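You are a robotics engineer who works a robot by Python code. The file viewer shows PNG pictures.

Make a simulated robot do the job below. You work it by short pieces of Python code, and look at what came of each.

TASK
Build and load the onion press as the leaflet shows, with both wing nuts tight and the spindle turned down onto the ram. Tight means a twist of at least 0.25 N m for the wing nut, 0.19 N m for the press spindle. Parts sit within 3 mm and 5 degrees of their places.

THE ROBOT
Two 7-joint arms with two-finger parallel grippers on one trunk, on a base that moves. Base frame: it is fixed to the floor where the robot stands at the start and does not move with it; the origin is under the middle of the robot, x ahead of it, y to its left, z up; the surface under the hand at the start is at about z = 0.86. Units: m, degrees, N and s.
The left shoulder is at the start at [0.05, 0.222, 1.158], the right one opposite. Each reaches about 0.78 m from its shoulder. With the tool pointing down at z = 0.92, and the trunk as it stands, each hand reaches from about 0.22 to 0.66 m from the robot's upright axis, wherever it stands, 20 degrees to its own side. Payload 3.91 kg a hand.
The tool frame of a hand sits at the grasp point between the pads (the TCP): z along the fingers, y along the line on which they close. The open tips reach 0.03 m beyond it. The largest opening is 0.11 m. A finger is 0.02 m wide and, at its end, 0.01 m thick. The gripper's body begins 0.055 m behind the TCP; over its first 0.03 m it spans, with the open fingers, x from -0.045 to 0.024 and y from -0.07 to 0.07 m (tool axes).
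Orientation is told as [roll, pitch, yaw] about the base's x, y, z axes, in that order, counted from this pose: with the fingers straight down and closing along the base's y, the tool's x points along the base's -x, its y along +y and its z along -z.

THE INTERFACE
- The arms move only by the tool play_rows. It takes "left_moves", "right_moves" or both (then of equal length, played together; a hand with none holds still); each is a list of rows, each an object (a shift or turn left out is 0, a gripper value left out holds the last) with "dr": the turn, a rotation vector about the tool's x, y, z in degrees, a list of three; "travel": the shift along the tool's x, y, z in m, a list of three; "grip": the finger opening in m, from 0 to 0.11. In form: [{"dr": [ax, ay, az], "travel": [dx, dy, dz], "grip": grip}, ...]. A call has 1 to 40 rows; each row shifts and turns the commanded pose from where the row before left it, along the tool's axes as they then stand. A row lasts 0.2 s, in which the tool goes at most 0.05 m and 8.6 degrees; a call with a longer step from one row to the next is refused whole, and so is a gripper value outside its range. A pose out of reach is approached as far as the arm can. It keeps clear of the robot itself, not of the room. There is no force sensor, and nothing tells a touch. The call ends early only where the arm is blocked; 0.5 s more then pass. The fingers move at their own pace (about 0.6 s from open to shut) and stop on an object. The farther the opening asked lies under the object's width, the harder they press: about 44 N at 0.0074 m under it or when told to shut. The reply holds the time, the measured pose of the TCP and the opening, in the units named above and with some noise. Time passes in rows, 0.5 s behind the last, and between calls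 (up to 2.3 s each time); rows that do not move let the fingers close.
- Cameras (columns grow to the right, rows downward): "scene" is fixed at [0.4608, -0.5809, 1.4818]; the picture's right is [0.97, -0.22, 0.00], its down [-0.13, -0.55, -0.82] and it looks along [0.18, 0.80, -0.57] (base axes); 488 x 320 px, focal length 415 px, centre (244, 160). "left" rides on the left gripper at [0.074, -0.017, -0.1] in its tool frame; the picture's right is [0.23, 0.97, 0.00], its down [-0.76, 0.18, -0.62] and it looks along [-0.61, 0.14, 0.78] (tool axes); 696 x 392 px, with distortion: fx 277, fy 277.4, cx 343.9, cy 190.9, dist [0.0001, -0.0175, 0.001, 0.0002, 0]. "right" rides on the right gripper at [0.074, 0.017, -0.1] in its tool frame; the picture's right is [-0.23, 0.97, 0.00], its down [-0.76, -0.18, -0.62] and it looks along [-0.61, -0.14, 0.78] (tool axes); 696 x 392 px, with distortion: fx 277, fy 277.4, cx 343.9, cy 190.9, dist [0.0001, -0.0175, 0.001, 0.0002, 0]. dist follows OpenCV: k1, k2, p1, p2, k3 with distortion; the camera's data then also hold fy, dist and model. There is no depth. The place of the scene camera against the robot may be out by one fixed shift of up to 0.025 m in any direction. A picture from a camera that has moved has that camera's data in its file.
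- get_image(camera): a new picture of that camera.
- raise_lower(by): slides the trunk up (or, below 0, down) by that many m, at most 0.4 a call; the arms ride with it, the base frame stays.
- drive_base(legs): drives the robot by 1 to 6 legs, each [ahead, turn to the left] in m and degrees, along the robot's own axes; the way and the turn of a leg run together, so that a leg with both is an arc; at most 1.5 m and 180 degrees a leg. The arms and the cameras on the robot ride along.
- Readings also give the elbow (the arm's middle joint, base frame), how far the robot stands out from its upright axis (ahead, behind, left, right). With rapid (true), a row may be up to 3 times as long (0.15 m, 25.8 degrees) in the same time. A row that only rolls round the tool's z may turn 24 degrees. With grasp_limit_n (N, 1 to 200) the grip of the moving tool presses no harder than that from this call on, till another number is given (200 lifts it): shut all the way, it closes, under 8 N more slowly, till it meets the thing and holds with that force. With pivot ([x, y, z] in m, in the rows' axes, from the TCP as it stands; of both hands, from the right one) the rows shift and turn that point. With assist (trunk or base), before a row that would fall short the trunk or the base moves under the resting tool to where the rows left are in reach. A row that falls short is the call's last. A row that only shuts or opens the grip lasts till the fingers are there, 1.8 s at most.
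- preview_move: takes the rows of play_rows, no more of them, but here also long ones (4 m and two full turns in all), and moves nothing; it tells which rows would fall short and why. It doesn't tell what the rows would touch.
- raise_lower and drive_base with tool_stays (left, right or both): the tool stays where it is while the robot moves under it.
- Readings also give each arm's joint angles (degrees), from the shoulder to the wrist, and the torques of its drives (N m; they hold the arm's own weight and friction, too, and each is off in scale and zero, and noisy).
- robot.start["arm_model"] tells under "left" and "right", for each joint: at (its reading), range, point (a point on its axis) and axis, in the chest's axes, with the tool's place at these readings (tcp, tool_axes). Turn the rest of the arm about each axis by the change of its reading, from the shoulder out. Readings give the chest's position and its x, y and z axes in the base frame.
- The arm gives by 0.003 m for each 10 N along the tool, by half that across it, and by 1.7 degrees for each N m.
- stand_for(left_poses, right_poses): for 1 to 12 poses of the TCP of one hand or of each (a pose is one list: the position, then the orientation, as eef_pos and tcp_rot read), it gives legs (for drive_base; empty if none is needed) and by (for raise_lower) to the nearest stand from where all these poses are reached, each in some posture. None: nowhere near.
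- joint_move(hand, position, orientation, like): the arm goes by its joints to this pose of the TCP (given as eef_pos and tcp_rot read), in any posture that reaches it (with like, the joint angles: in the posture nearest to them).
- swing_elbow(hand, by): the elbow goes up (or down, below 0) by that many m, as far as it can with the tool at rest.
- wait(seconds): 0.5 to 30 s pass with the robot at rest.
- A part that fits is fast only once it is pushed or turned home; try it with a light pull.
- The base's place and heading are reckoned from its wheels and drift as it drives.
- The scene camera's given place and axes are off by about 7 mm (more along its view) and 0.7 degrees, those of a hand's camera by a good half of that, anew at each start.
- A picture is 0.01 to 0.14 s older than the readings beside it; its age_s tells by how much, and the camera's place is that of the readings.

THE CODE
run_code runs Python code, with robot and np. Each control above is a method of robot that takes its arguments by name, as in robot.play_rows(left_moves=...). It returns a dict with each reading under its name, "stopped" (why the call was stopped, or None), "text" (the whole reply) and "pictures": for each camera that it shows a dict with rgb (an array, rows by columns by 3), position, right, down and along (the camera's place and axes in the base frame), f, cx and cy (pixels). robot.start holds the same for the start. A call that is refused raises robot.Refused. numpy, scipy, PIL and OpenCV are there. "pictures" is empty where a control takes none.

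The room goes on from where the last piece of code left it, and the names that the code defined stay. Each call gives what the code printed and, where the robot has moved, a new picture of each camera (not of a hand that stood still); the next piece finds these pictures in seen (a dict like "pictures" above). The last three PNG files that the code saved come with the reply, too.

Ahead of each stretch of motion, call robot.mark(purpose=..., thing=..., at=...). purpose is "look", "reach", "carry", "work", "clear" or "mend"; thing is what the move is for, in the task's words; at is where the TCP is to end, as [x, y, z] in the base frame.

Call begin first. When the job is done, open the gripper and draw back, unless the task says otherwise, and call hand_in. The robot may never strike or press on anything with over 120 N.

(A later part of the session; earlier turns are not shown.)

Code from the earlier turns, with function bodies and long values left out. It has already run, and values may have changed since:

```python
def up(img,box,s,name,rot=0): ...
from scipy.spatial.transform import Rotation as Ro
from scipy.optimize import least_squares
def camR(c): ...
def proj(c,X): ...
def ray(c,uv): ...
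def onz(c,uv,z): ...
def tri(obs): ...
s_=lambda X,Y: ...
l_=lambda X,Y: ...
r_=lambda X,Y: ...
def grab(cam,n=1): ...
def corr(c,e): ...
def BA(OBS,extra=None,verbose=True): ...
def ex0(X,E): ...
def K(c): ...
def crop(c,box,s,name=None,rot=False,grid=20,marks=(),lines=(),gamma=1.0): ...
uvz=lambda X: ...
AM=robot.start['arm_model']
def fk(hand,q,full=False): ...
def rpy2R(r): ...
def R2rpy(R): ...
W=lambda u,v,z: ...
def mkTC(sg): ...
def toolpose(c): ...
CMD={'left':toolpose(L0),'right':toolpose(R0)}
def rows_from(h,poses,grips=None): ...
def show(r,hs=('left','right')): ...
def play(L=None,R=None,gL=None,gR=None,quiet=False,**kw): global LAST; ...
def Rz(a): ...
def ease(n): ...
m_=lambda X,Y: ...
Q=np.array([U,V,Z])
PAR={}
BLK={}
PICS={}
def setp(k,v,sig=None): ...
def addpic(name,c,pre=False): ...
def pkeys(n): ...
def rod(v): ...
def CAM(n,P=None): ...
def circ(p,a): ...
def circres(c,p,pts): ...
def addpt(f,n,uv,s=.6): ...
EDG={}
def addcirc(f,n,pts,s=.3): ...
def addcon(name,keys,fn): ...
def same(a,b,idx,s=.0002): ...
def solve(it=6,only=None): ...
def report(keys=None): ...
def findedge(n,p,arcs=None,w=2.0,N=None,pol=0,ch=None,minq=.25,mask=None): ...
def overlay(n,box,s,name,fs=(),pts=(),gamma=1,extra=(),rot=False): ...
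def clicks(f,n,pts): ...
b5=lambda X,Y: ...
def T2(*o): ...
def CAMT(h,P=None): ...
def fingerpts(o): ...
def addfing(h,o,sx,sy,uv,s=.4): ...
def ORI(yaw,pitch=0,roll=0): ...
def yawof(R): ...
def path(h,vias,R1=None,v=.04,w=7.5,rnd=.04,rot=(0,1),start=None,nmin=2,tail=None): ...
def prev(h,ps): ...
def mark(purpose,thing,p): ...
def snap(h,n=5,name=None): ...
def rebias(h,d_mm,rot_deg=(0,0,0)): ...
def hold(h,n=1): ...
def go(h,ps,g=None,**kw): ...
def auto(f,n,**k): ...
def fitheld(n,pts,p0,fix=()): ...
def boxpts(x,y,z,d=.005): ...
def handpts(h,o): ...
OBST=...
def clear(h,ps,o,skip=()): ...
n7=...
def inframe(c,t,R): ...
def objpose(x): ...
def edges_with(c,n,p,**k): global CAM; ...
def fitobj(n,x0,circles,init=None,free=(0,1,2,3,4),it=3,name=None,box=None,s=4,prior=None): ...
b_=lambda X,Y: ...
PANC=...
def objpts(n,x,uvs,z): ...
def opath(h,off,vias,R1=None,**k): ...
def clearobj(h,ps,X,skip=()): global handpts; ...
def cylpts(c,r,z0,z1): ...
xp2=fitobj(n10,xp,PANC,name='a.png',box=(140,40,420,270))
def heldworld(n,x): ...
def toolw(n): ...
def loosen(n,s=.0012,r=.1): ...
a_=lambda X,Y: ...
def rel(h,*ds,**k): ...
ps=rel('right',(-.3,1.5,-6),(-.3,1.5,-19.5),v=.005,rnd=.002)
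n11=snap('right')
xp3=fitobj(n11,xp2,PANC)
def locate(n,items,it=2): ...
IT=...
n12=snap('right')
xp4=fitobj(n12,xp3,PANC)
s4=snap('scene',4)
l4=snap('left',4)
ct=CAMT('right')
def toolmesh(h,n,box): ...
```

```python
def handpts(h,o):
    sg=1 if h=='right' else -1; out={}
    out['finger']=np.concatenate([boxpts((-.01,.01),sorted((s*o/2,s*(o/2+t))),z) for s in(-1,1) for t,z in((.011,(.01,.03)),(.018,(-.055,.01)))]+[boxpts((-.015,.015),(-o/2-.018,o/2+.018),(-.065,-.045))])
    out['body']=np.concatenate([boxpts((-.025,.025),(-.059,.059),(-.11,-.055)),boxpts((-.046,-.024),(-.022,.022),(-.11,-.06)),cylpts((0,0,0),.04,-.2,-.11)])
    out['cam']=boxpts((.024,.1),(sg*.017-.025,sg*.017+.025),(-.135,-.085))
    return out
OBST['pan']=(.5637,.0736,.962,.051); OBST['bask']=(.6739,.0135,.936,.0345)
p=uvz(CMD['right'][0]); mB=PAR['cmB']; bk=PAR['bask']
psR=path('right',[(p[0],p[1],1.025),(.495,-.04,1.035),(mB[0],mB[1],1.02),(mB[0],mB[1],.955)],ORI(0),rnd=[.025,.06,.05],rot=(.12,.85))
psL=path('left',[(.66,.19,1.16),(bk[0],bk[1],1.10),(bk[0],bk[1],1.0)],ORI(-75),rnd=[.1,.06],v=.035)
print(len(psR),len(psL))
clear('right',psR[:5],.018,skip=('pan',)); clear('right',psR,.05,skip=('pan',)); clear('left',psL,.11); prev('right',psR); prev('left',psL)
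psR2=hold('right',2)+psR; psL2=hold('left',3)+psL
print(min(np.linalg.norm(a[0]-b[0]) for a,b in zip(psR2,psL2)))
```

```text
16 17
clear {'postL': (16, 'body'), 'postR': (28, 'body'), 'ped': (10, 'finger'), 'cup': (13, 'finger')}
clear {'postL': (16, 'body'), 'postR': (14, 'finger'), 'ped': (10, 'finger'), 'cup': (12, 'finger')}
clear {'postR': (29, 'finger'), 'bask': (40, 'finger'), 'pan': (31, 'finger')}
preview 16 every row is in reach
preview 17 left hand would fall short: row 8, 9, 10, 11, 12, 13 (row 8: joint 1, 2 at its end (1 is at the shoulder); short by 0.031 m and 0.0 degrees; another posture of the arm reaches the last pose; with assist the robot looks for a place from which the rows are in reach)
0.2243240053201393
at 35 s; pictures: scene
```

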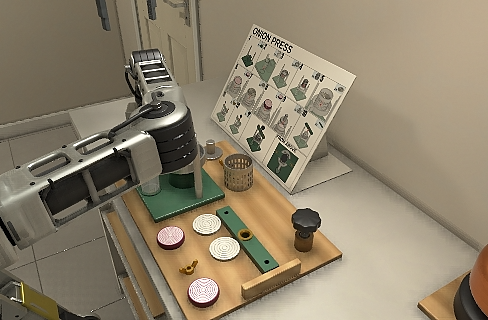

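```python
mark('clear','pan',(.52,.09,1.025))
n=len(psR)
go('right',hold('right')+psR,[.016]+[None]*3+[.05]*3+[.07]*(n-6),grasp_limit_n=20)
n13=snap('right')
def chest():
    return np.array(LAST['chest position']),np.array(LAST['chest axes']).T
def ik(h,p,R,q0,wq=.02):
    c,A=chest(); pt=A.T@(p-c); Rt=A.T@R; lim=np.array(AM[h]['range'],float)
    def f(q):
        a,B=fk(h,q); return np.r_[(a-pt)*1000,np.degrees(Ro.from_matrix(B@Rt.T).as_rotvec())*5,(q-q0)*wq]
    s=least_squares(f,np.clip(q0,lim[:,0]+1,lim[:,1]-1),bounds=(lim[:,0],lim[:,1])); a,B,pts,ax=fk(h,s.x,True)
    return s.x,np.abs(s.fun[:6]).max(),uvz(A@pts[3]+c)
for tg in[(.6,.22,1.2),(.63,.16,1.18),(bk[0],bk[1],1.0),(bk[0],bk[1],.944),(.564,.073,1.014)]:
    print(tg,*ik('left',W(*tg),ORI(-75),np.array([110,20,-100,70,100,-95,-30.])))
overlay(n13,(230,0,470,200),5,'a.png',['cmB','cmA'])
```

```text
t 39.5 stopped None chest [0.1146, 0.0146, 1.1557]
  right uvz [ 0.5444 -0.16    0.9535] cmd [ 0.5458 -0.1594  0.955 ] rot [0.0, -0.2, 16.0] cmd [ 0.  0. 16.] open 0.0697 
    q [95.2, 35.2, -98.6, 102.1, -87.2, 83.5, -116.1] tau [10.36, 0.96, 6.38, -0.8, -0.22, -0.02, -0.02]
R_15 tool uvz [ 546.1 -161.1  955.2] rpy [ 0.06 -0.2   0.05] minus cmd [ 0.2 -1.7  0.2] [ 0.06 -0.2   0.05]
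(0.6, 0.22, 1.2) [ 121.8367   41.5742  -94.8482   75.9405  109.8104 -111.3832  -35.2868] 0.0023765527975561085 [0.3836 0.3754 1.2787]
(0.63, 0.16, 1.18) [ 118.0024   31.3382  -95.1854   68.9678  109.304  -107.2456  -32.9169] 0.0007888312352488658 [0.4147 0.3291 1.2783]
(np.float64(0.673935717845178), np.float64(0.013453925364484892), 1.0) [ 98.6482   9.2255 -99.8236  56.305  101.7747 -87.8118 -26.2818] 0.0029674636218279815 [0.4693 0.217  1.197 ]
(np.float64(0.673935717845178), np.float64(0.013453925364484892), 0.944) [  93.3574    9.1653 -101.8778   56.6182   99.0742  -82.4099  -25.8962] 0.002824503978926529 [0.4719 0.2167 1.169 ]
(0.564, 0.073, 1.014) [ 105.27     31.8616 -100.7562   98.28    102.4617  -85.6882   -7.6744] 0.004924540017769985 [0.4352 0.3308 1.2214]
at 40 s; pictures: scene, right, a.png
```

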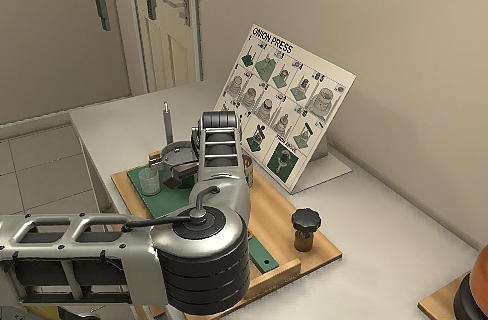

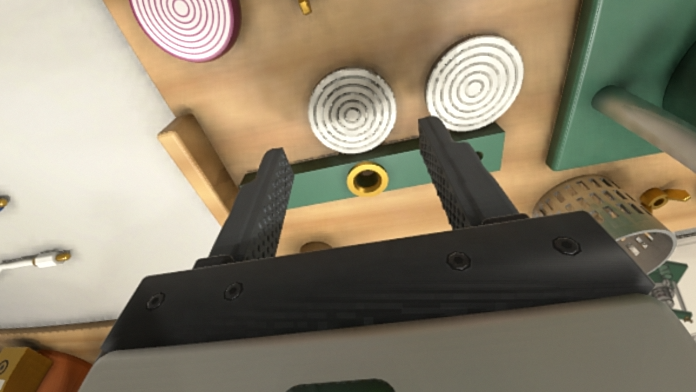

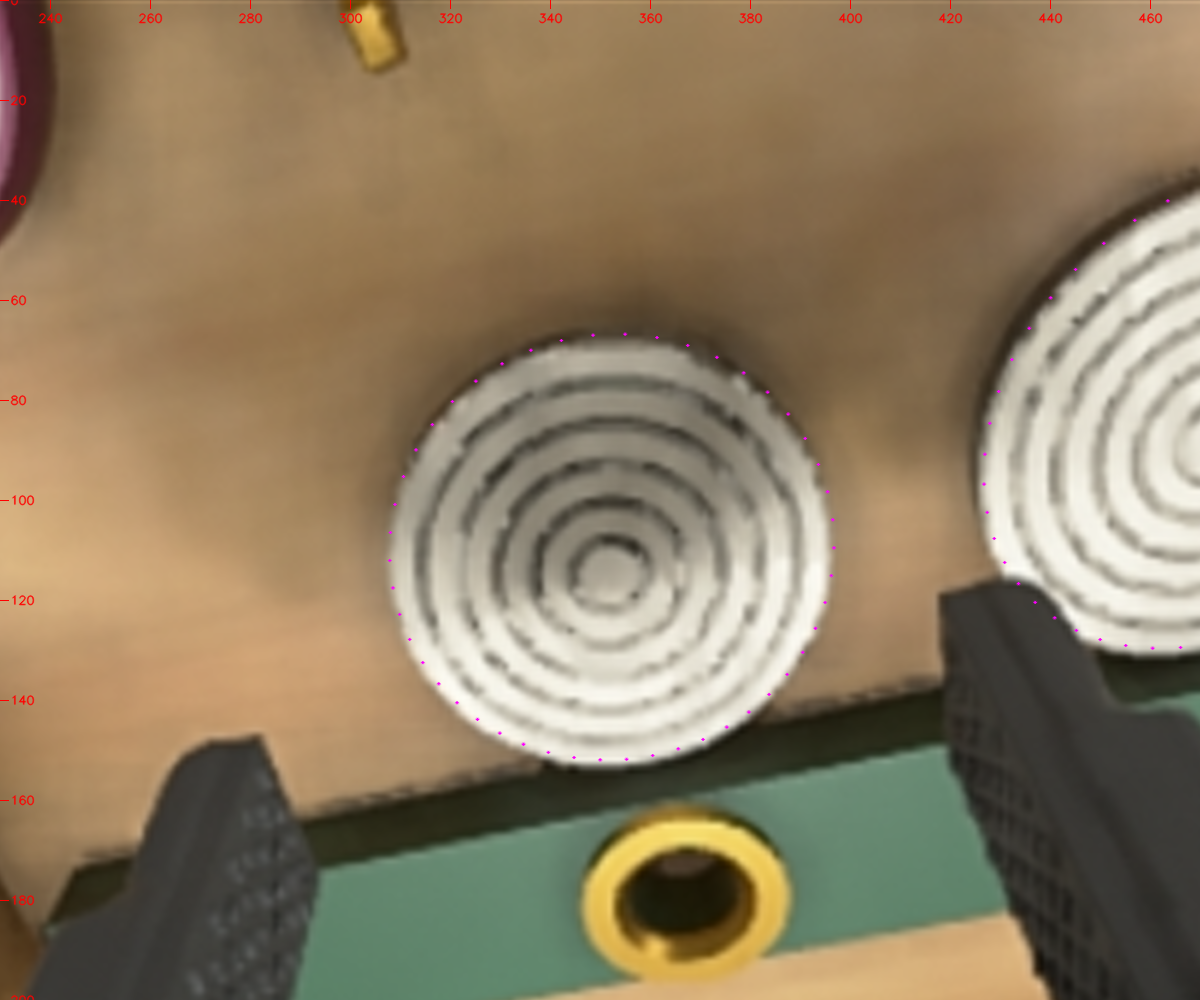

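```python
tg=(.62,.19,1.18)
mark('reach','basket',(bk[0],bk[1],.944))
r=robot.joint_move(hand='left',position=[float(x) for x in W(*tg)],orientation=[0.,0.,-59.],like=[119,36,-95,72,109,-108,-34])
LAST=r; CMD['left']=(W(*tg),ORI(-75)); print(r['text'])
l5=snap('left')
psL=path('left',[(bk[0],bk[1],1.13),(bk[0],bk[1],1.0)],rnd=.09,v=.04)
clear('left',psL,.11); prev('left',psL)
```

```text
time_s: 45.4
left_eef_pos: [0.5431, 0.3532, 1.1801]
left_tcp_rot: [0.0, 0.0, -59.1]
left_opening: 0.11
left_joint angles: [119.0, 36.9, -96.2, 73.4, 109.5, -107.4, -34.3]
left_joint torques: [13.03, -1.82, 4.99, -1.42, -0.19, -0.29, -0.18]
left_elbow: [0.2872, 0.4504, 1.2803]
right_eef_pos: [0.5676, -0.0038, 0.9535]
right_tcp_rot: [0.0, -0.2, 16.0]
right_opening: 0.0697
right_joint angles: [94.9, 35.2, -98.7, 102.1, -87.5, 83.3, -116.1]
right_joint torques: [10.58, -0.38, 6.5, -0.77, -0.15, 0.01, 0.02]
right_elbow: [0.4977, -0.284, 1.176]
trunk travel left (down, up): [-0.4, 0.082]
robot x, y, heading: [0.1161, 0.0132, 13.5]
stands out: [0.566, 0.293, 0.45, 0.44]
chest position: [0.1143, 0.0137, 1.1589]
chest axes: [[0.9728, 0.2318, -0.0001], [-0.2318, 0.9728, 0.0001], [0.0001, -0.0001, 1.0]]
L_16 tool uvz [ 619.5  189.4 1178.6] rpy [ -0.12  -0.05 -75.19] minus cmd [-0.5 -0.6 -1.4] [-0.08  0.1  -0.19]
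clear {'postR': (29, 'finger'), 'bask': (40, 'finger'), 'pan': (31, 'finger')}
preview 11 every row is in reach
at 45 s; pictures: scene, left
```

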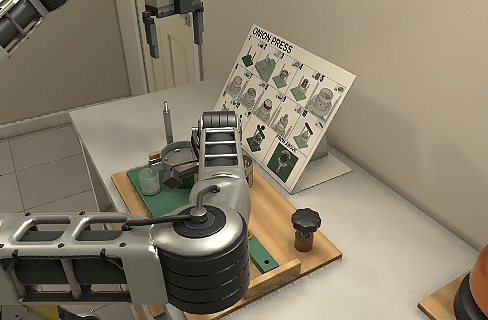

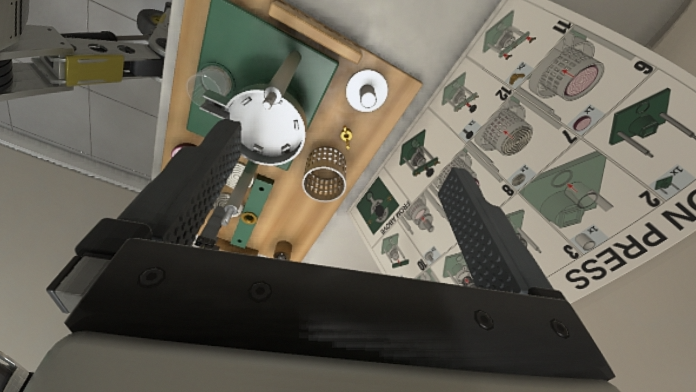

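```python
go('left',psL,.092); print([l for l in LAST['text'].split('\n') if 'allow' in l or 'elbow' in l])
l6=snap('left')
setp('pan2',[.5637,.0736,.9617,.0509]); setp('pan2i',[.5637,.0736,.9617,.0477]); setp('pan2f',[.5637,.0736,.9428,.0477])
same('pan2','pan2i',[0,1,2]); same('pan2i','pan2f',[0,1,3]); same('pan2','pan',[3]); same('pan2i','pani',[3])
overlay(l6,(60,0,470,220),3,'a.png',['bask','baski','pan2','pan2i','pan2f','shR'],['nutB','postR'])
overlay(l5,(180,40,410,260),5,'b.png',['bask','baski','pan2','pan2i','ramd'],['nutB','postR','postL','ram'])
```

```text
t 47.9 stopped None chest [0.1152, 0.0139, 1.1577]
  left uvz [0.6739 0.0134 1.0005] cmd [0.6739 0.0135 1.    ] rot [0.0, 0.0, -59.1] cmd [  0.   0. -59.] open 0.0922 
    q [99.4, 9.1, -101.8, 56.2, 103.5, -86.8, -26.7] tau [14.68, 1.34, 5.07, -1.33, -0.18, -0.11, -0.24]
['left_elbow: [0.3932, 0.3365, 1.2038]', 'right_elbow: [0.4977, -0.284, 1.176]', "left joints allow a turn about the tool's z of: [140.0, -200.0]"]
L_17 tool uvz [672.8  12.6 999.7] rpy [ -0.18  -0.07 -75.09] minus cmd [-1.1 -0.8 -0.3] [-0.11  0.16 -0.09]
at 48 s; pictures: scene, left, a.png, b.png
```

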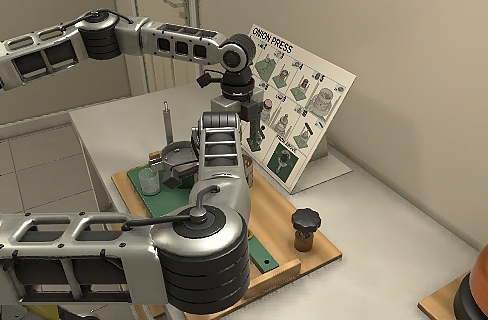

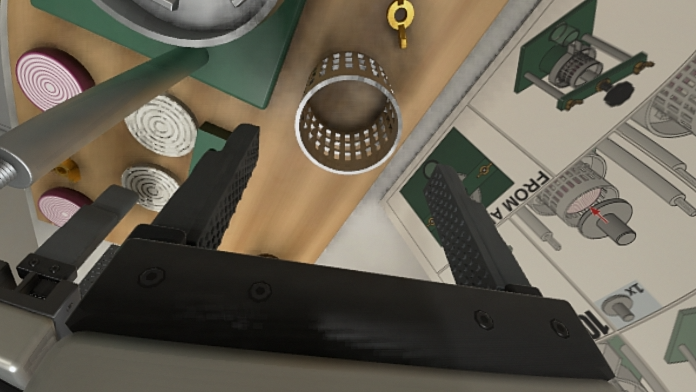

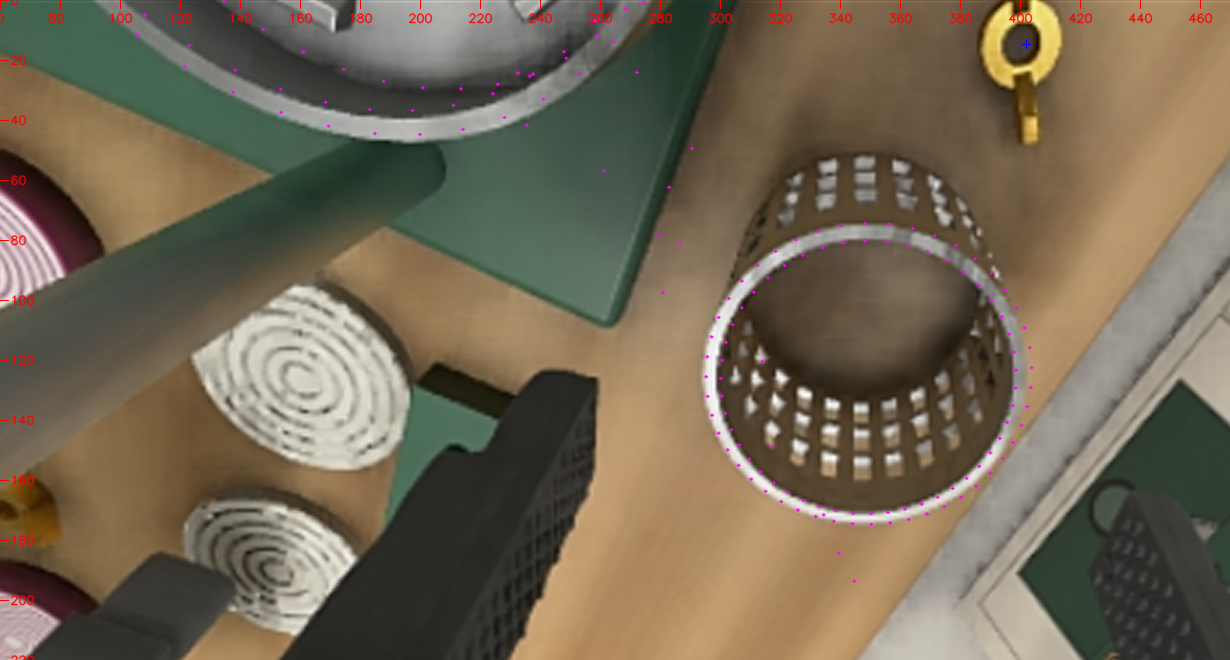

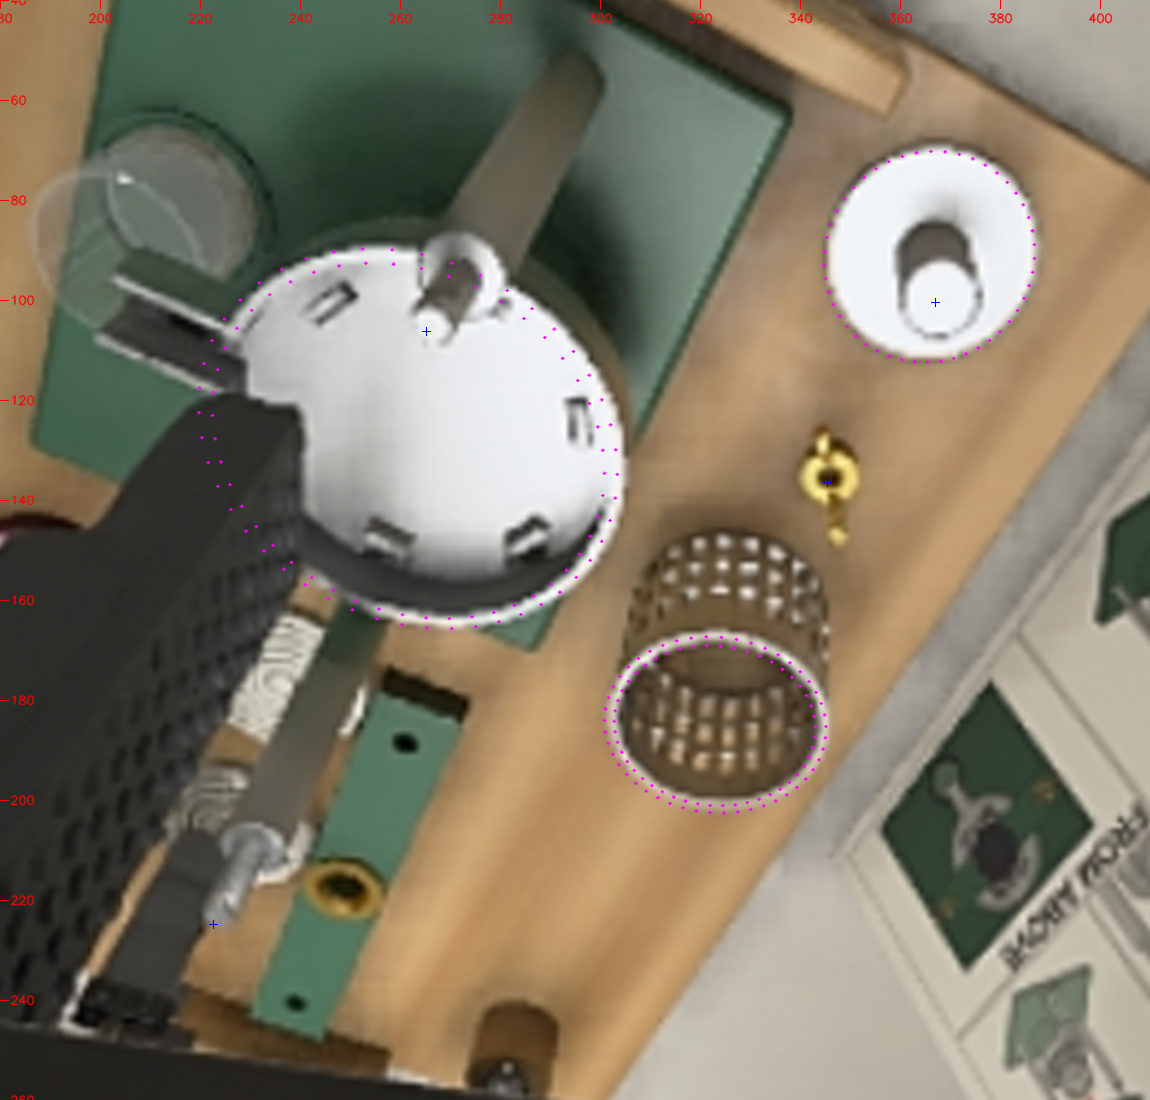

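```python
for n in PICS:
    if PICS[n]['cam']!='scene': loosen(n,.0007,.08)
_addpic=addpic
def addpic(name,c,pre=False):
    c=_addpic(name,c,pre)
    if c['cam']!='scene': loosen(name,.0008,.08)
    return c
a_=lambda X,Y:(60+X/3,Y/3); b_=lambda X,Y:(180+X/5,40+Y/5)
addpt('nutB',l6,a_(1021,42),.5); addpt('nutB',l5,b_(829,477),.4); addpt('ram',l5,b_(938,297),.4); addpt('postL',l5,b_(432,328),.4); addpt('matA',l6,a_(303,378),.5); addpt('matB',l6,a_(272,573),.6); addpt('bFR',l6,a_(611,328),.6)
addpt('matB',n13,(230+608/5,573/5),.4)
for a in[('left',.0922,1,-1,a_(598,379))]: addfing(*a)
for it in range(2):
    for n in(l5,l6): auto('bask',n,w=2.2-it*.8,pol=-1); auto('baski',n,w=2.2-it*.8,pol=1)
    auto('pan2',l5,w=1.5,pol=-1,arcs=[(-180,40)]); auto('pan2i',l5,w=1.5,pol=1,arcs=[(170,230)]); auto('pan2f',l5,w=1.5,pol=-1,arcs=[(160,230)])
    auto('pan2',l6,w=3,pol=-1); auto('pan2i',l6,w=3,pol=1)
    auto('pan2',n12,w=2,pol=-1,arcs=[(5,180)]); auto('pan2i',n12,w=2,pol=1,arcs=[(100,225)]); auto('pan2f',n12,w=2,pol=-1,arcs=[(115,235)])
    auto('cmB',n13,w=2,pol=-1); auto('cmA',n13,w=2,pol=-1,arcs=[(-120,120)]); auto('ramd',l5,w=1.5,pol=-1)
    solve(3)
report(['m_left','m_right','fing','p_'+l5,'p_'+l6,'p_'+n13,'bask','baski','pan2','pan2i','pan2f','ped','cmA','cmB','nutB','ram','ramd','postL','postR'])
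print(toolw(l6)[0],toolw(n13)[0])
```

```text
m_left [-1.9 -4.8 -0.5] [ 0.03 -0.03 -0.02] sd [0.2 1.  1.2] [0.07 0.07 0.07]
m_right [-4.8  1.4 -0.2] [ 0.03  0.31 -0.22] sd [0.2 0.9 1.2] [0.06 0.06 0.06]
fing [ 9.6  1.  28.9] sd [0.1 0.1 1.5] r110+1-1:0.20 r110-1-1:0.29 r110+1+1:0.21 r110-1+1:0.56 l110+1-1:0.23 l110+1+1:0.12 l110-1+1:0.20 r60+1-1:0.12 r60-1-1:0.33 r60+1+1:0.08 r41+1-1:0.26 r41+1+1:0.03 l92+1-1:0.26
p_L_16 [-0.5  0.4 -0.1] [-0.05 -0.04 -0.  ] sd [0.5 0.5 0.5] [0.06 0.06 0.07]
p_L_17 [ 0.7 -0.1 -0.4] [-0.04  0.02  0.06] sd [0.4 0.4 0.4] [0.07 0.07 0.06]
p_R_15 [ 0.3 -0.4 -0.8] [0.04 0.02 0.01] sd [0.4 0.4 0.4] [0.07 0.07 0.07]
bask [673.7  13.7 935.6  34. ] sd [0.4 0.3 1.6 0.1] R2:0.25 L2:0.22 L1:0.19 S0:0.66 R_10:0.19 R_11:0.19 R_12:0.22 L_16:0.40 L_17:0.22
baski [673.7  13.7 935.6  31.2] sd [0.4 0.3 1.6 0.1] R_10:0.13 R2:0.29 L1:0.40 L2:0.48 R_11:0.17 R_12:0.17 L_16:0.28 L_17:0.27
pan2 [564.5  73.8 961.   51.1] sd [0.3 0.3 1.6 0.1] L_16:0.29 L_17:40.86 R_12:0.21
pan2i [564.5  73.8 961.   48. ] sd [0.3 0.3 1.6 0.1] L_16:0.17 L_17:0.15 R_12:0.13
pan2f [564.4  74.  942.   48. ] sd [0.3 0.3 1.6 0.2] L_16:0.32 R_12:0.13
ped [564.2  73.6 931.9  33.2] sd [0.3 0.3 1.7 0.2] R2:0.08 L1:0.37 R_5:0.14
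cmA [545.3 -81.5 881.5  29.2] sd [0.3 0.3 1.6 0.1] R2:0.17 R0:0.19 L0:0.18 L1:0.32 R_15:0.41
cmB [ 545.7 -159.2  881.6   29.2] sd [0.3 0.3 1.6 0.1] R_1:0.24 R_2:0.38 R2:0.16 R0:0.16 L0:0.18 L1:0.28 R_15:0.41
nutB [676.8  80.7 883.5] sd [0.5 0.4 1.7] L0:0.32 R0:0.36 L1:0.23 L2:0.15 L_17:0.07 L_16:0.03
ram [670.1 154.1 913. ] sd [0.6 0.4 1.7] S0:0.48 L0:0.43 R0:0.17 L1:0.37 R2:0.15 L2:0.14 R_5:0.08 L_16:0.07
ramd [670.4 154.  881.1  29.4] sd [0.5 0.5 2.  0.2] R2:0.53 L2:0.27 L1:0.34 L_16:0.15
postL [ 564.   151.4 1054.6] sd [0.4 0.3 1.6] S0:0.40 L0:0.20 L1:0.35 R2:0.42 L2:0.02 R_5:0.08 L_16:0.10
postR [ 565.2   -4.5 1054.6] sd [0.4 0.3 1.6] S0:0.39 L0:0.27 L1:0.89 R2:0.12
[0.6734 0.0132 1.    ] [ 0.5453 -0.1606  0.9556]
at 48 s; pictures: none, as the robot has not moved
```

```python
BLK.pop(('pan2',l6)); EDG.pop(('pan2',l6))
_proj=proj
def proj(c,X):
    X=np.asarray(X,float); q=_proj(c,X)
    if X.ndim>1:
        d=(X-c['position'])@camR(c).T; bad=(d[...,2]<.005)|(np.hypot(d[...,0],d[...,1])>2.1*d[...,2]); q[bad]+=5000
    return q
solve(2)
ps=rel('left',(.3,.5,-56),v=.02)
mark('reach','basket',uvz(ps[-1][0]))
go('left',ps+[ps[-1]]*2,[None]*(len(ps)+1)+[0.0],grasp_limit_n=25)
l7=snap('left')
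BASKC=[([0,0,0,.0340],dict(w=2.5,pol=-1,arcs=[(-55,55),(130,215)])),([0,0,0,.0311],dict(w=2.5,pol=1))]
xb=fitobj(l7,[0,0,.0084,0,0],BASKC,free=(0,1,2),name='a.png',box=(250,60,450,250),s=5)
```

```text
t 50.9 stopped None chest [0.1156, 0.0152, 1.1592]
  left uvz [0.6735 0.0144 0.9435] cmd [0.6742 0.014  0.944 ] rot [0.0, 0.0, -59.1] cmd [  0.   0. -59.] open 0.0673 
    q [94.0, 8.9, -104.4, 56.4, 101.1, -80.9, -26.4] tau [15.32, 0.64, 4.83, -1.06, -0.08, -0.16, -0.24]
L_18 tool uvz [674.1  13.2 944.5] rpy [ -0.06  -0.13 -75.2 ] minus cmd [-0.1 -0.7  0.5] [-0.14  0.02 -0.2 ]
in hand mm [ 0.67 -0.17  7.51] tilt deg [0. 0.] n [25, 76] med 0.14
at 51 s; pictures: scene, left, a.png
```

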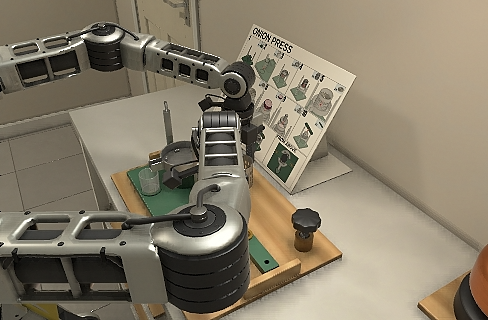

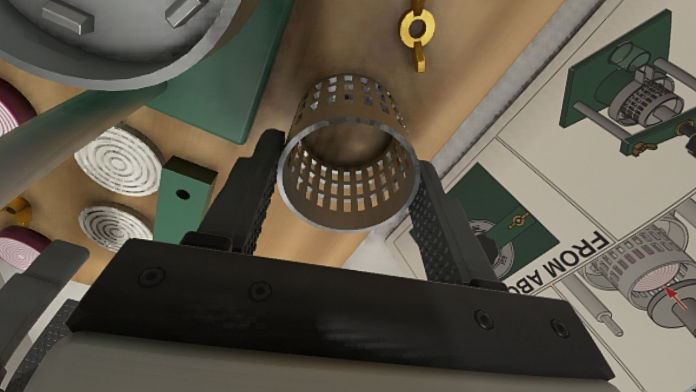

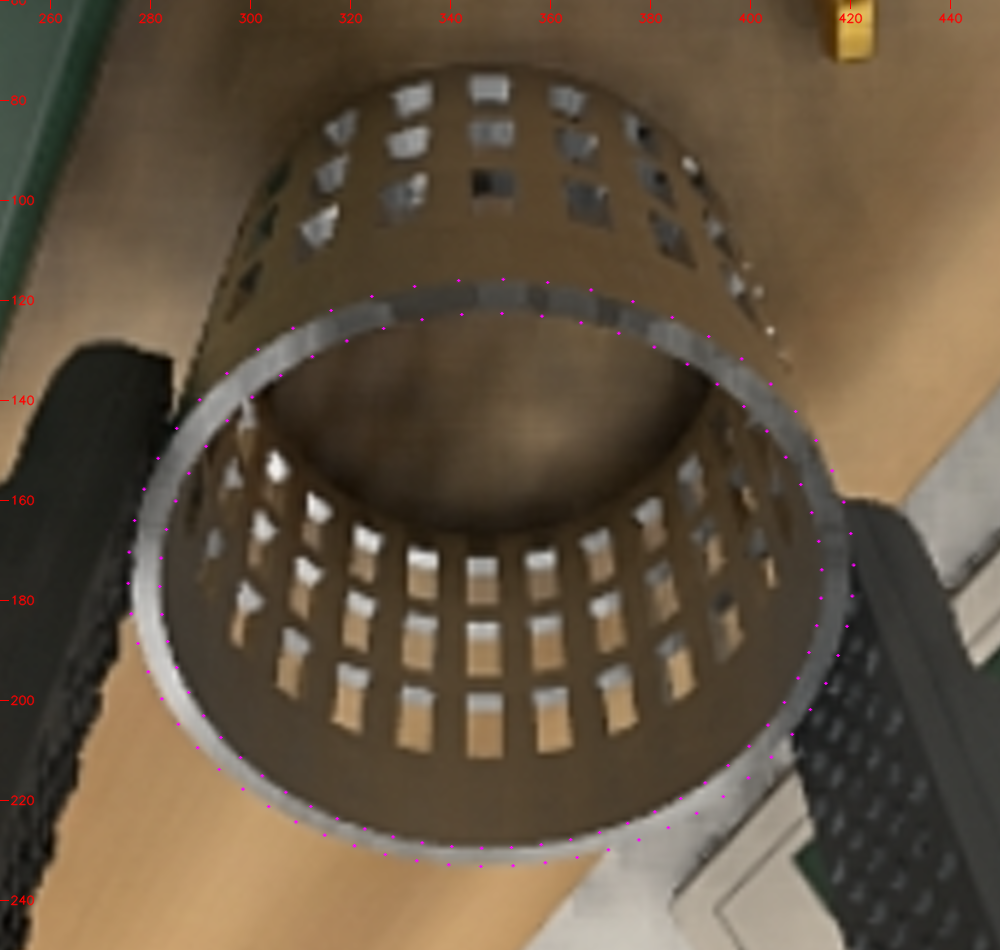

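```python
AX=np.array([.5644,.0738])
bX=cylpts(xb[:3],.034,0,.063)
p=uvz(CMD['left'][0]+CMD['left'][1]@xb[:3])
ps=opath('left',xb[:3],[(p[0],p[1],1.05),(AX[0],AX[1],1.055),(AX[0],AX[1],1.018)],rnd=[.04,.025],v=.03)
a=clear('left',ps,.068,skip=('bask',)); b=clearobj('left',ps[:-3],bX,skip=('bask',))
if min(a,b)>.006 and prev('left',ps):
    mark('carry','basket',(AX[0],AX[1],1.013)); go('left',ps); l8=snap('left')
    xb2=fitobj(l8,xb,BASKC,free=(0,1,2)); print(heldworld(l8,xb2))
    overlay(l8,(220,0,470,250),4,'a.png',['pan2','pan2i','pan2f'],[])
```

```text
clear {'postR': (17, 'finger'), 'pan': (34, 'finger')}
clear {'postR': (27, 'held'), 'pan': (26, 'held')}
preview 12 every row is in reach
t 53.7 stopped None chest [0.115, 0.0141, 1.1585]
  left uvz [0.5649 0.0728 1.0255] cmd [0.5647 0.0732 1.0255] rot [0.0, 0.0, -59.1] cmd [  0.   0. -59.] open 0.0673 
    q [107.4, 31.7, -102.1, 97.9, 104.3, -85.4, -8.4] tau [12.69, -0.47, 6.15, -1.59, -0.15, -0.16, -0.17]
L_19 tool uvz [ 564.4   72.4 1024.9] rpy [ -0.02   0.02 -75.2 ] minus cmd [-0.3 -0.8 -0.6] [ 0.01  0.02 -0.2 ]
in hand mm [ 0.7  -0.14  7.54] tilt deg [0. 0.] n [35, 71] med 0.22
(array([0.5641, 0.073 , 1.0173]), array([[ 0.2555,  0.9668,  0.0004],
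       [-0.9668,  0.2555, -0.0002],
       [-0.0003, -0.0004,  1.    ]]))
at 54 s; pictures: scene, left, a.png
```

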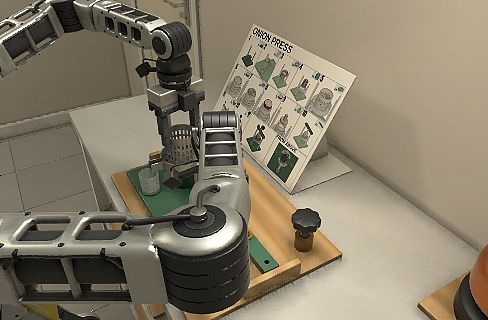

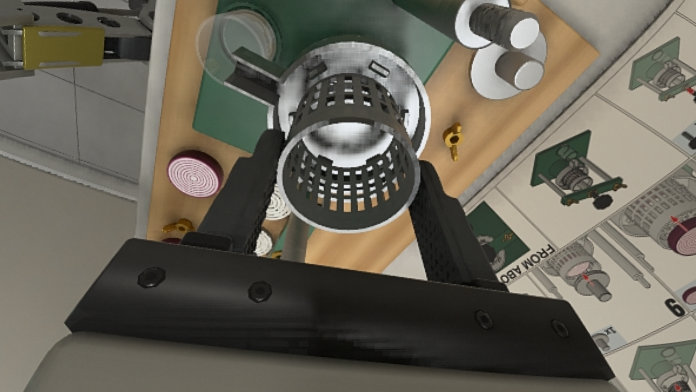

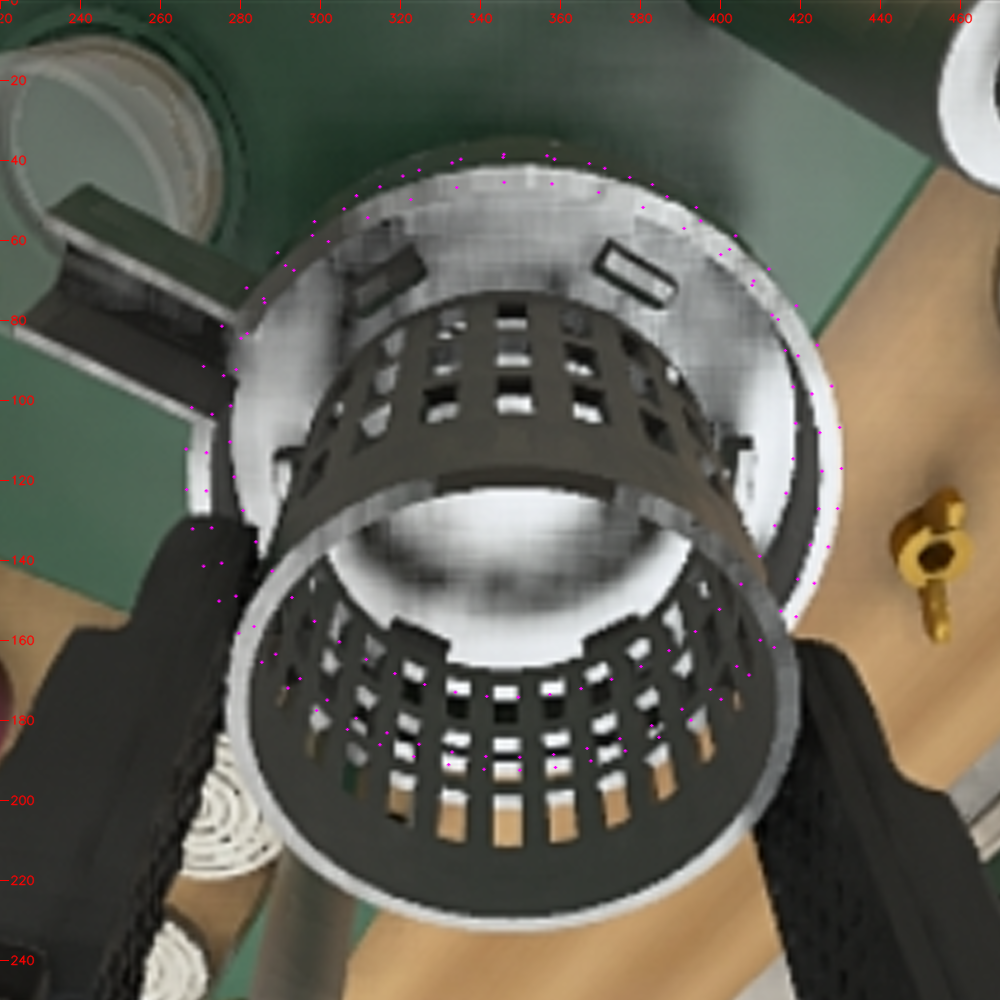

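```python
a_=lambda X,Y:(220+X/4,Y/4)
addpt('nutB',l8,a_(937,554),.5)
setp('tipL',list(PAR['postL'])+[.003]); same('tipL','postL',[0,1,2],.0001)
setp('ramt',list(PAR['ram'])+[.0095]); same('ramt','ram',[0,1,2],.0002); same('ramd','ram',[0,1],.0002)
setp('coA',list(PAR['onA'])+[.0269]); same('coA','onA',[0,1,2],.0003); same('coA','coB',[3])
for it in range(2):
    auto('pan2',l8,w=3.2-it*1.5,pol=-1,arcs=[(-110,45)]); auto('pan2i',l8,w=2,pol=1,arcs=[(-115,-75)]); auto('pan2f',l8,w=2,pol=-1,arcs=[(-115,-80)])
    solve(3,only={'p_'+l8})
report(['p_'+l8]); print(heldworld(l8,xb2)[0])
overlay(l8,(400,0,570,170),6,'a.png',['shL','tipL','ramd','ramt','pan2'],['nutB'])
overlay(l8,(140,0,440,260),4,'b.png',['pan2','pan2i','pan2f','coA'],['onA','nutA'])
```

```text
p_L_19 [ 0.  -0.7 -0.9] [ 0.02 -0.06  0.  ] sd [0.3 0.3 0.4] [0.07 0.07 0.08]
[0.5634 0.074  1.0176]
at 54 s; pictures: a.png, b.png
```

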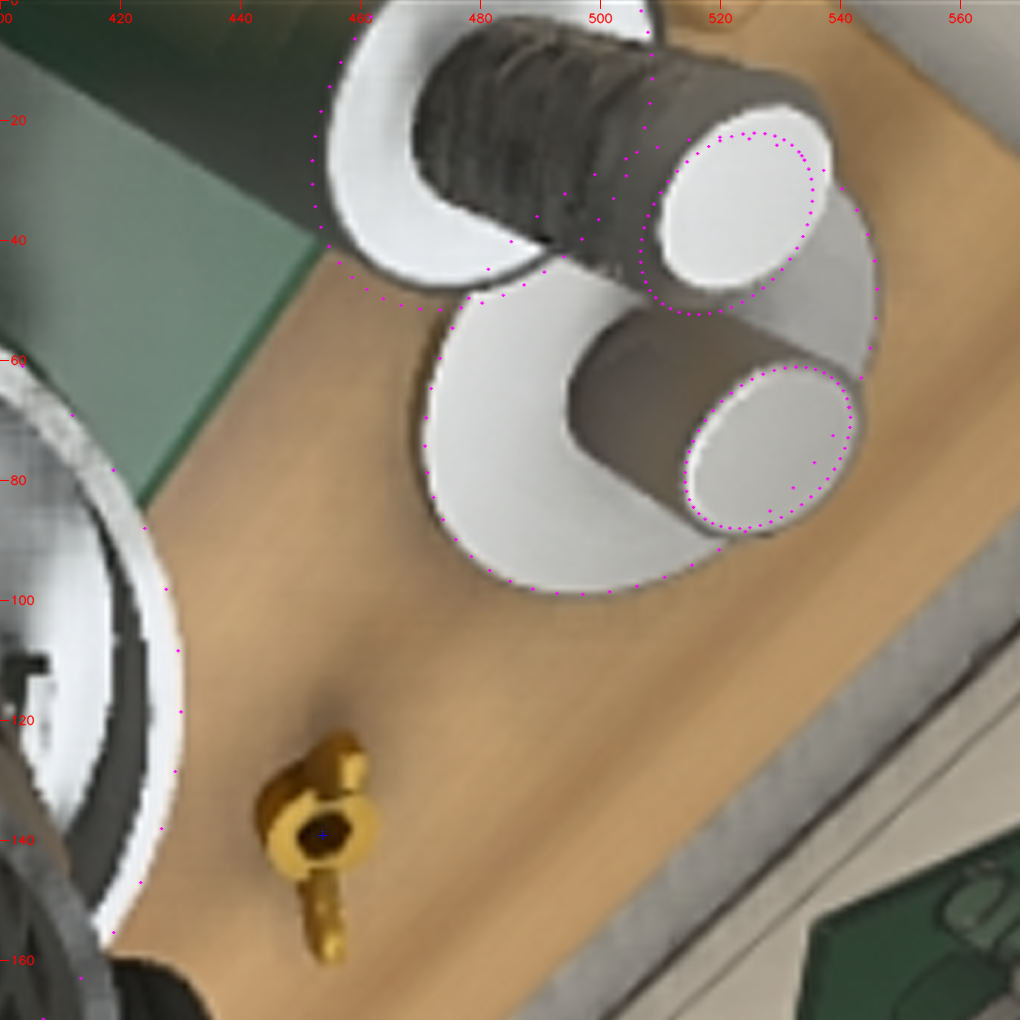

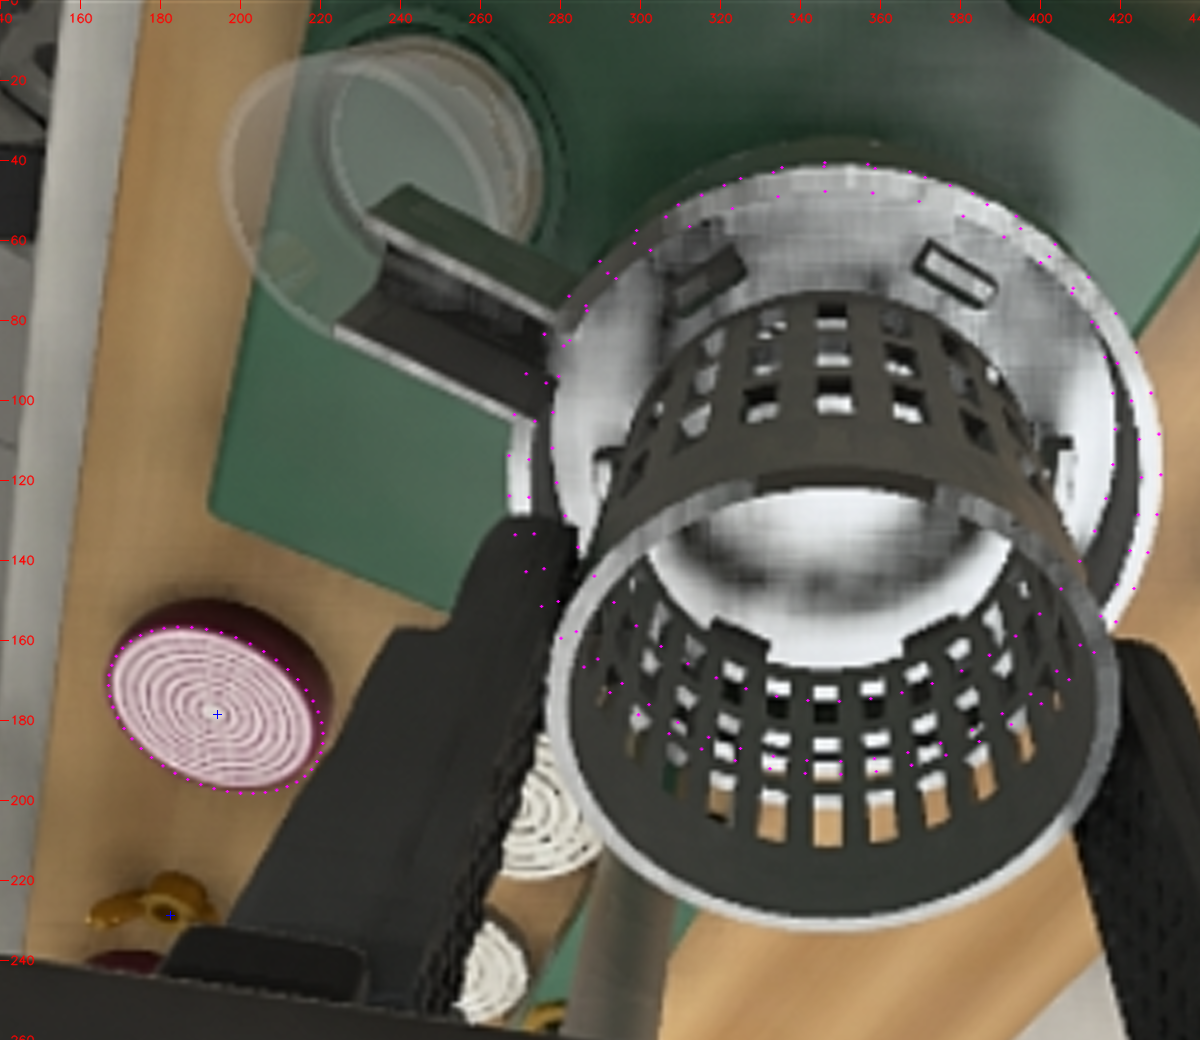

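```python
a_=lambda X,Y:(400+X/6,Y/6)
clicks('tipL',l8,[a_(*p) for p in[(658,228),(695,140),(780,104),(833,165),(795,250),(715,291)]])
clicks('shL',l8,[a_(*p) for p in[(322,160),(345,60),(345,245),(440,294),(540,268),(662,30)]])
addpt('ram',l8,a_(772,449),.4); addpt('onA',l8,(140+214/4,713/4),.4); addpt('nutA',l8,(140+168/4,915/4),.5)
solve(3); auto('tipL',l8,w=2,pol=-1); auto('tipL',n7,w=2,pol=-1,arcs=[(-80,80)]); auto('ramd',l8,w=2,pol=-1,arcs=[(40,200)]); solve(3)
report(['m_left','p_'+l8,'tipL','shL','pan2','ram','ramd']); c_=heldworld(l8,xb2)[0]; print(c_)
d=(PAR['pan2'][:2]-c_[:2])*1000; dz=(PAR['pan2f'][2]+.0627-c_[2])*1000-.7; print(d,dz)
ps=rel('left',(d[0],d[1],-4),(d[0],d[1],dz),v=.005,rnd=.002)
go('left',ps); l9=snap('left'); xb3=fitobj(l9,xb2,BASKC,free=(0,1,2))
IP=[('pan2',dict(w=2.5,pol=-1,arcs=[(-110,45)])),('pan2i',dict(w=2,pol=1,arcs=[(-115,-75)])),('ramd',dict(w=2.5,pol=-1,arcs=[(40,200)]))]
locate(l9,IP); print(heldworld(l9,xb3)[0])
overlay(l9,(220,0,470,250),4,'a.png',['pan2','pan2i','pan2f'],[])
```

```text
m_left [-1.9 -4.7 -0.5] [ 0.07 -0.03 -0.04] sd [0.2 0.9 1.2] [0.07 0.07 0.07]
p_L_19 [-0.1 -0.4  0. ] [ 0.08 -0.03 -0.  ] sd [0.3 0.3 0.4] [0.06 0.06 0.06]
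tipL [ 563.9  151.6 1054.7    2.9] sd [0.3 0.3 1.5 0. ] L_19:0.15 R_5:0.12
shL [ 564.   151.6 1031.2    7.8] sd [0.4 0.3 1.6 0.1] R_5:0.25 R2:0.14 L1:0.50 L_19:0.35
pan2 [564.6  73.5 961.1  50.9] sd [0.3 0.3 1.6 0.1] L_16:0.23 R_12:0.27 L_19:0.23
ram [670.2 154.  913.2] sd [0.5 0.3 1.6] S0:0.48 L0:0.33 R0:0.15 L1:0.30 R2:0.19 L2:0.13 R_5:0.22 L_16:0.21 L_19:0.11
ramd [670.2 153.8 880.8  29.5] sd [0.5 0.4 1.7 0.1] R2:0.43 L2:0.30 L1:0.42 L_16:0.17 L_19:0.52
[0.5637 0.0733 1.017 ]
[0.8689 0.1926] -12.855968350007428
t 54.8 stopped None chest [0.1149, 0.0141, 1.1586]
  left uvz [0.5666 0.074  1.013 ] cmd [0.5656 0.0734 1.0127] rot [0.0, 0.0, -59.1] cmd [  0.   0. -59.] open 0.0673 
    q [106.0, 31.7, -102.6, 98.0, 103.0, -84.2, -8.4] tau [11.87, -0.79, 5.92, -1.38, -0.08, -0.17, -0.23]
L_20 tool uvz [ 565.9   74.2 1013.4] rpy [ -0.06  -0.03 -75.26] minus cmd [0.3 0.8 0.8] [-0.04  0.05 -0.26]
in hand mm [ 0.61 -0.13  7.63] tilt deg [0. 0.] n [37, 73] med 0.25
p_L_20 [-0.8  0.1  0.9] [ 0.06  0.05 -0.04] sd [0.2 0.3 0.3] [0.07 0.06 0.06]
[0.5652 0.074  1.005 ]
at 55 s; pictures: scene, left, a.png
```

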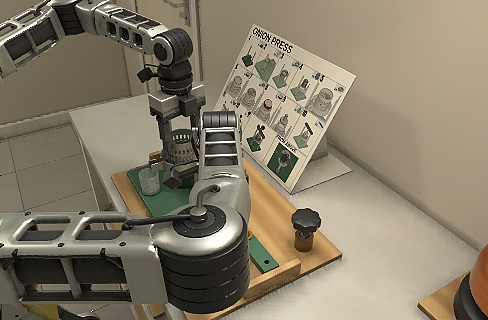

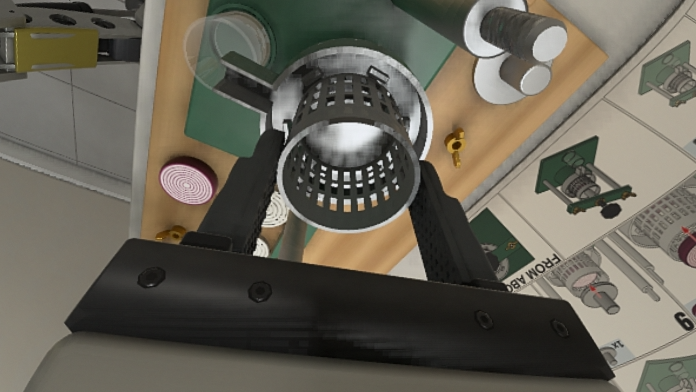

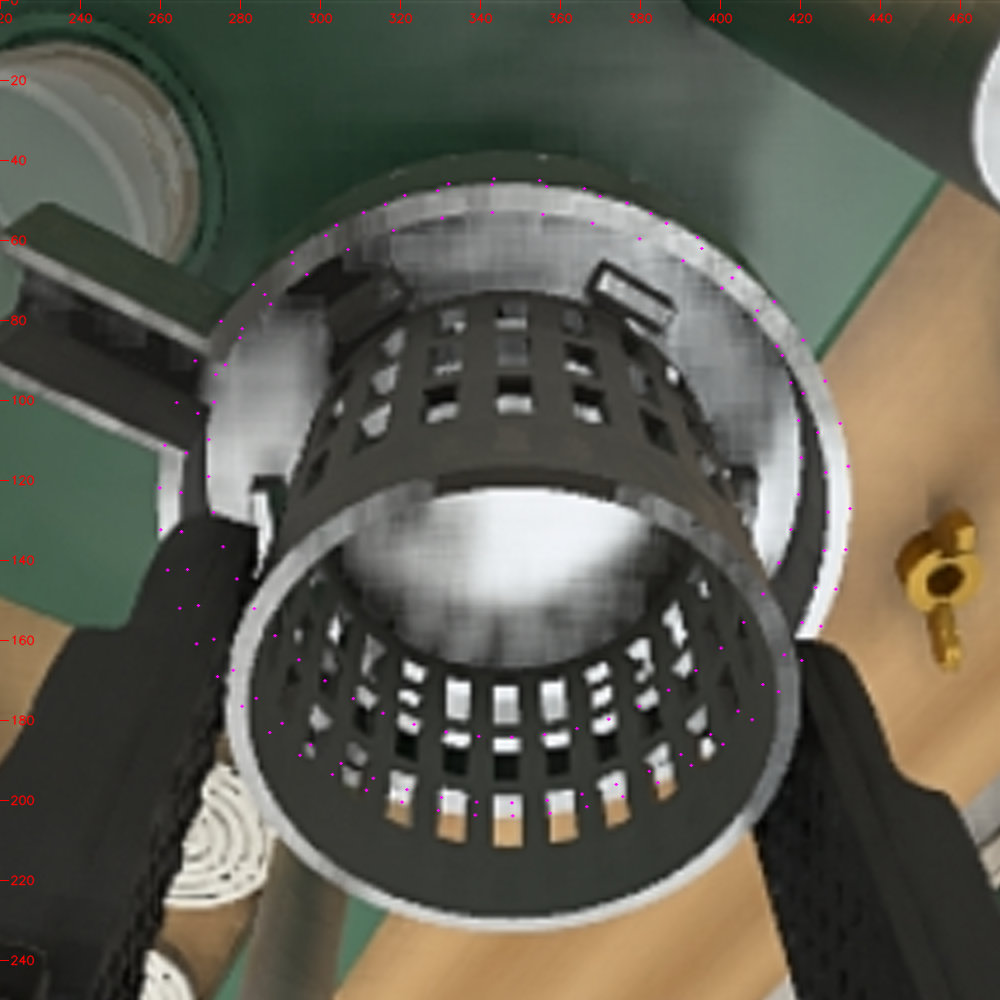

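```python
OBST['bask']=(.565,.074,1.005,.0345)
p=uvz(CMD['left'][0])
psL=path('left',[(p[0],p[1],1.11),(.665,.225,1.115)],ORI(-80),rnd=.045,rot=(.3,1))
tw=toolw(n13)[0]; d=(np.r_[PAR['cmB'][:2],.9055]-tw)*1000; print(d)
psR=rel('right',d,v=.015)
a=clear('left',psL,.085,skip=('bask',)); clear('right',psR,.066)
if a>.006 and prev('left',psL):
    mark('clear','basket',(.665,.225,1.115))
    go('left',hold('left')+psL,[.085]+[None]*(len(psL)))
    l10=snap('left')
    mark('reach','press mat',uvz(psR[-1][0]))
    go('right',psR,.066); n14=snap('right')
    overlay(n14,(240,60,470,230),5,'a.png',['cmB','cmA'],gamma=.8)
```

```text
[  0.3711   1.3797 -50.1762]
clear {'postL': (26, 'finger'), 'postR': (28, 'body'), 'pan': (23, 'finger')}
clear {}
preview 10 every row is in reach
t 57.6 stopped None chest [0.1153, 0.0137, 1.1581]
  left uvz [0.665  0.2255 1.1147] cmd [0.665 0.225 1.115] rot [-0.1, 0.0, -63.9] cmd [  0.   0. -64.] open 0.0852 
    q [112.7, 37.0, -100.9, 65.6, 105.4, -100.1, -49.1] tau [13.35, -1.66, 5.4, -1.05, -0.21, -0.18, -0.15]
L_21 tool uvz [ 665.7  225.1 1114. ] rpy [ -0.09  -0.13 -80.  ] minus cmd [ 0.7  0.1 -1. ] [-0.14  0.06 -0.  ]
t 58.9 stopped None chest [0.1153, 0.0137, 1.1581]
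  right uvz [ 0.5472 -0.1597  0.9051] cmd [ 0.5462 -0.158   0.9048] rot [0.0, -0.1, 16.0] cmd [ 0.  0. 16.] open 0.0657 
    q [89.7, 34.0, -101.3, 100.5, -92.5, 78.7, -115.8] tau [10.71, 0.48, 6.0, 0.06, -0.19, -0.07, 0.02]
R_22 tool uvz [ 544.8 -158.5  905.3] rpy [ 0.01 -0.07  0.02] minus cmd [-1.4 -0.5  0.5] [ 0.01 -0.07  0.02]
at 59 s; pictures: scene, right, left, a.png
```

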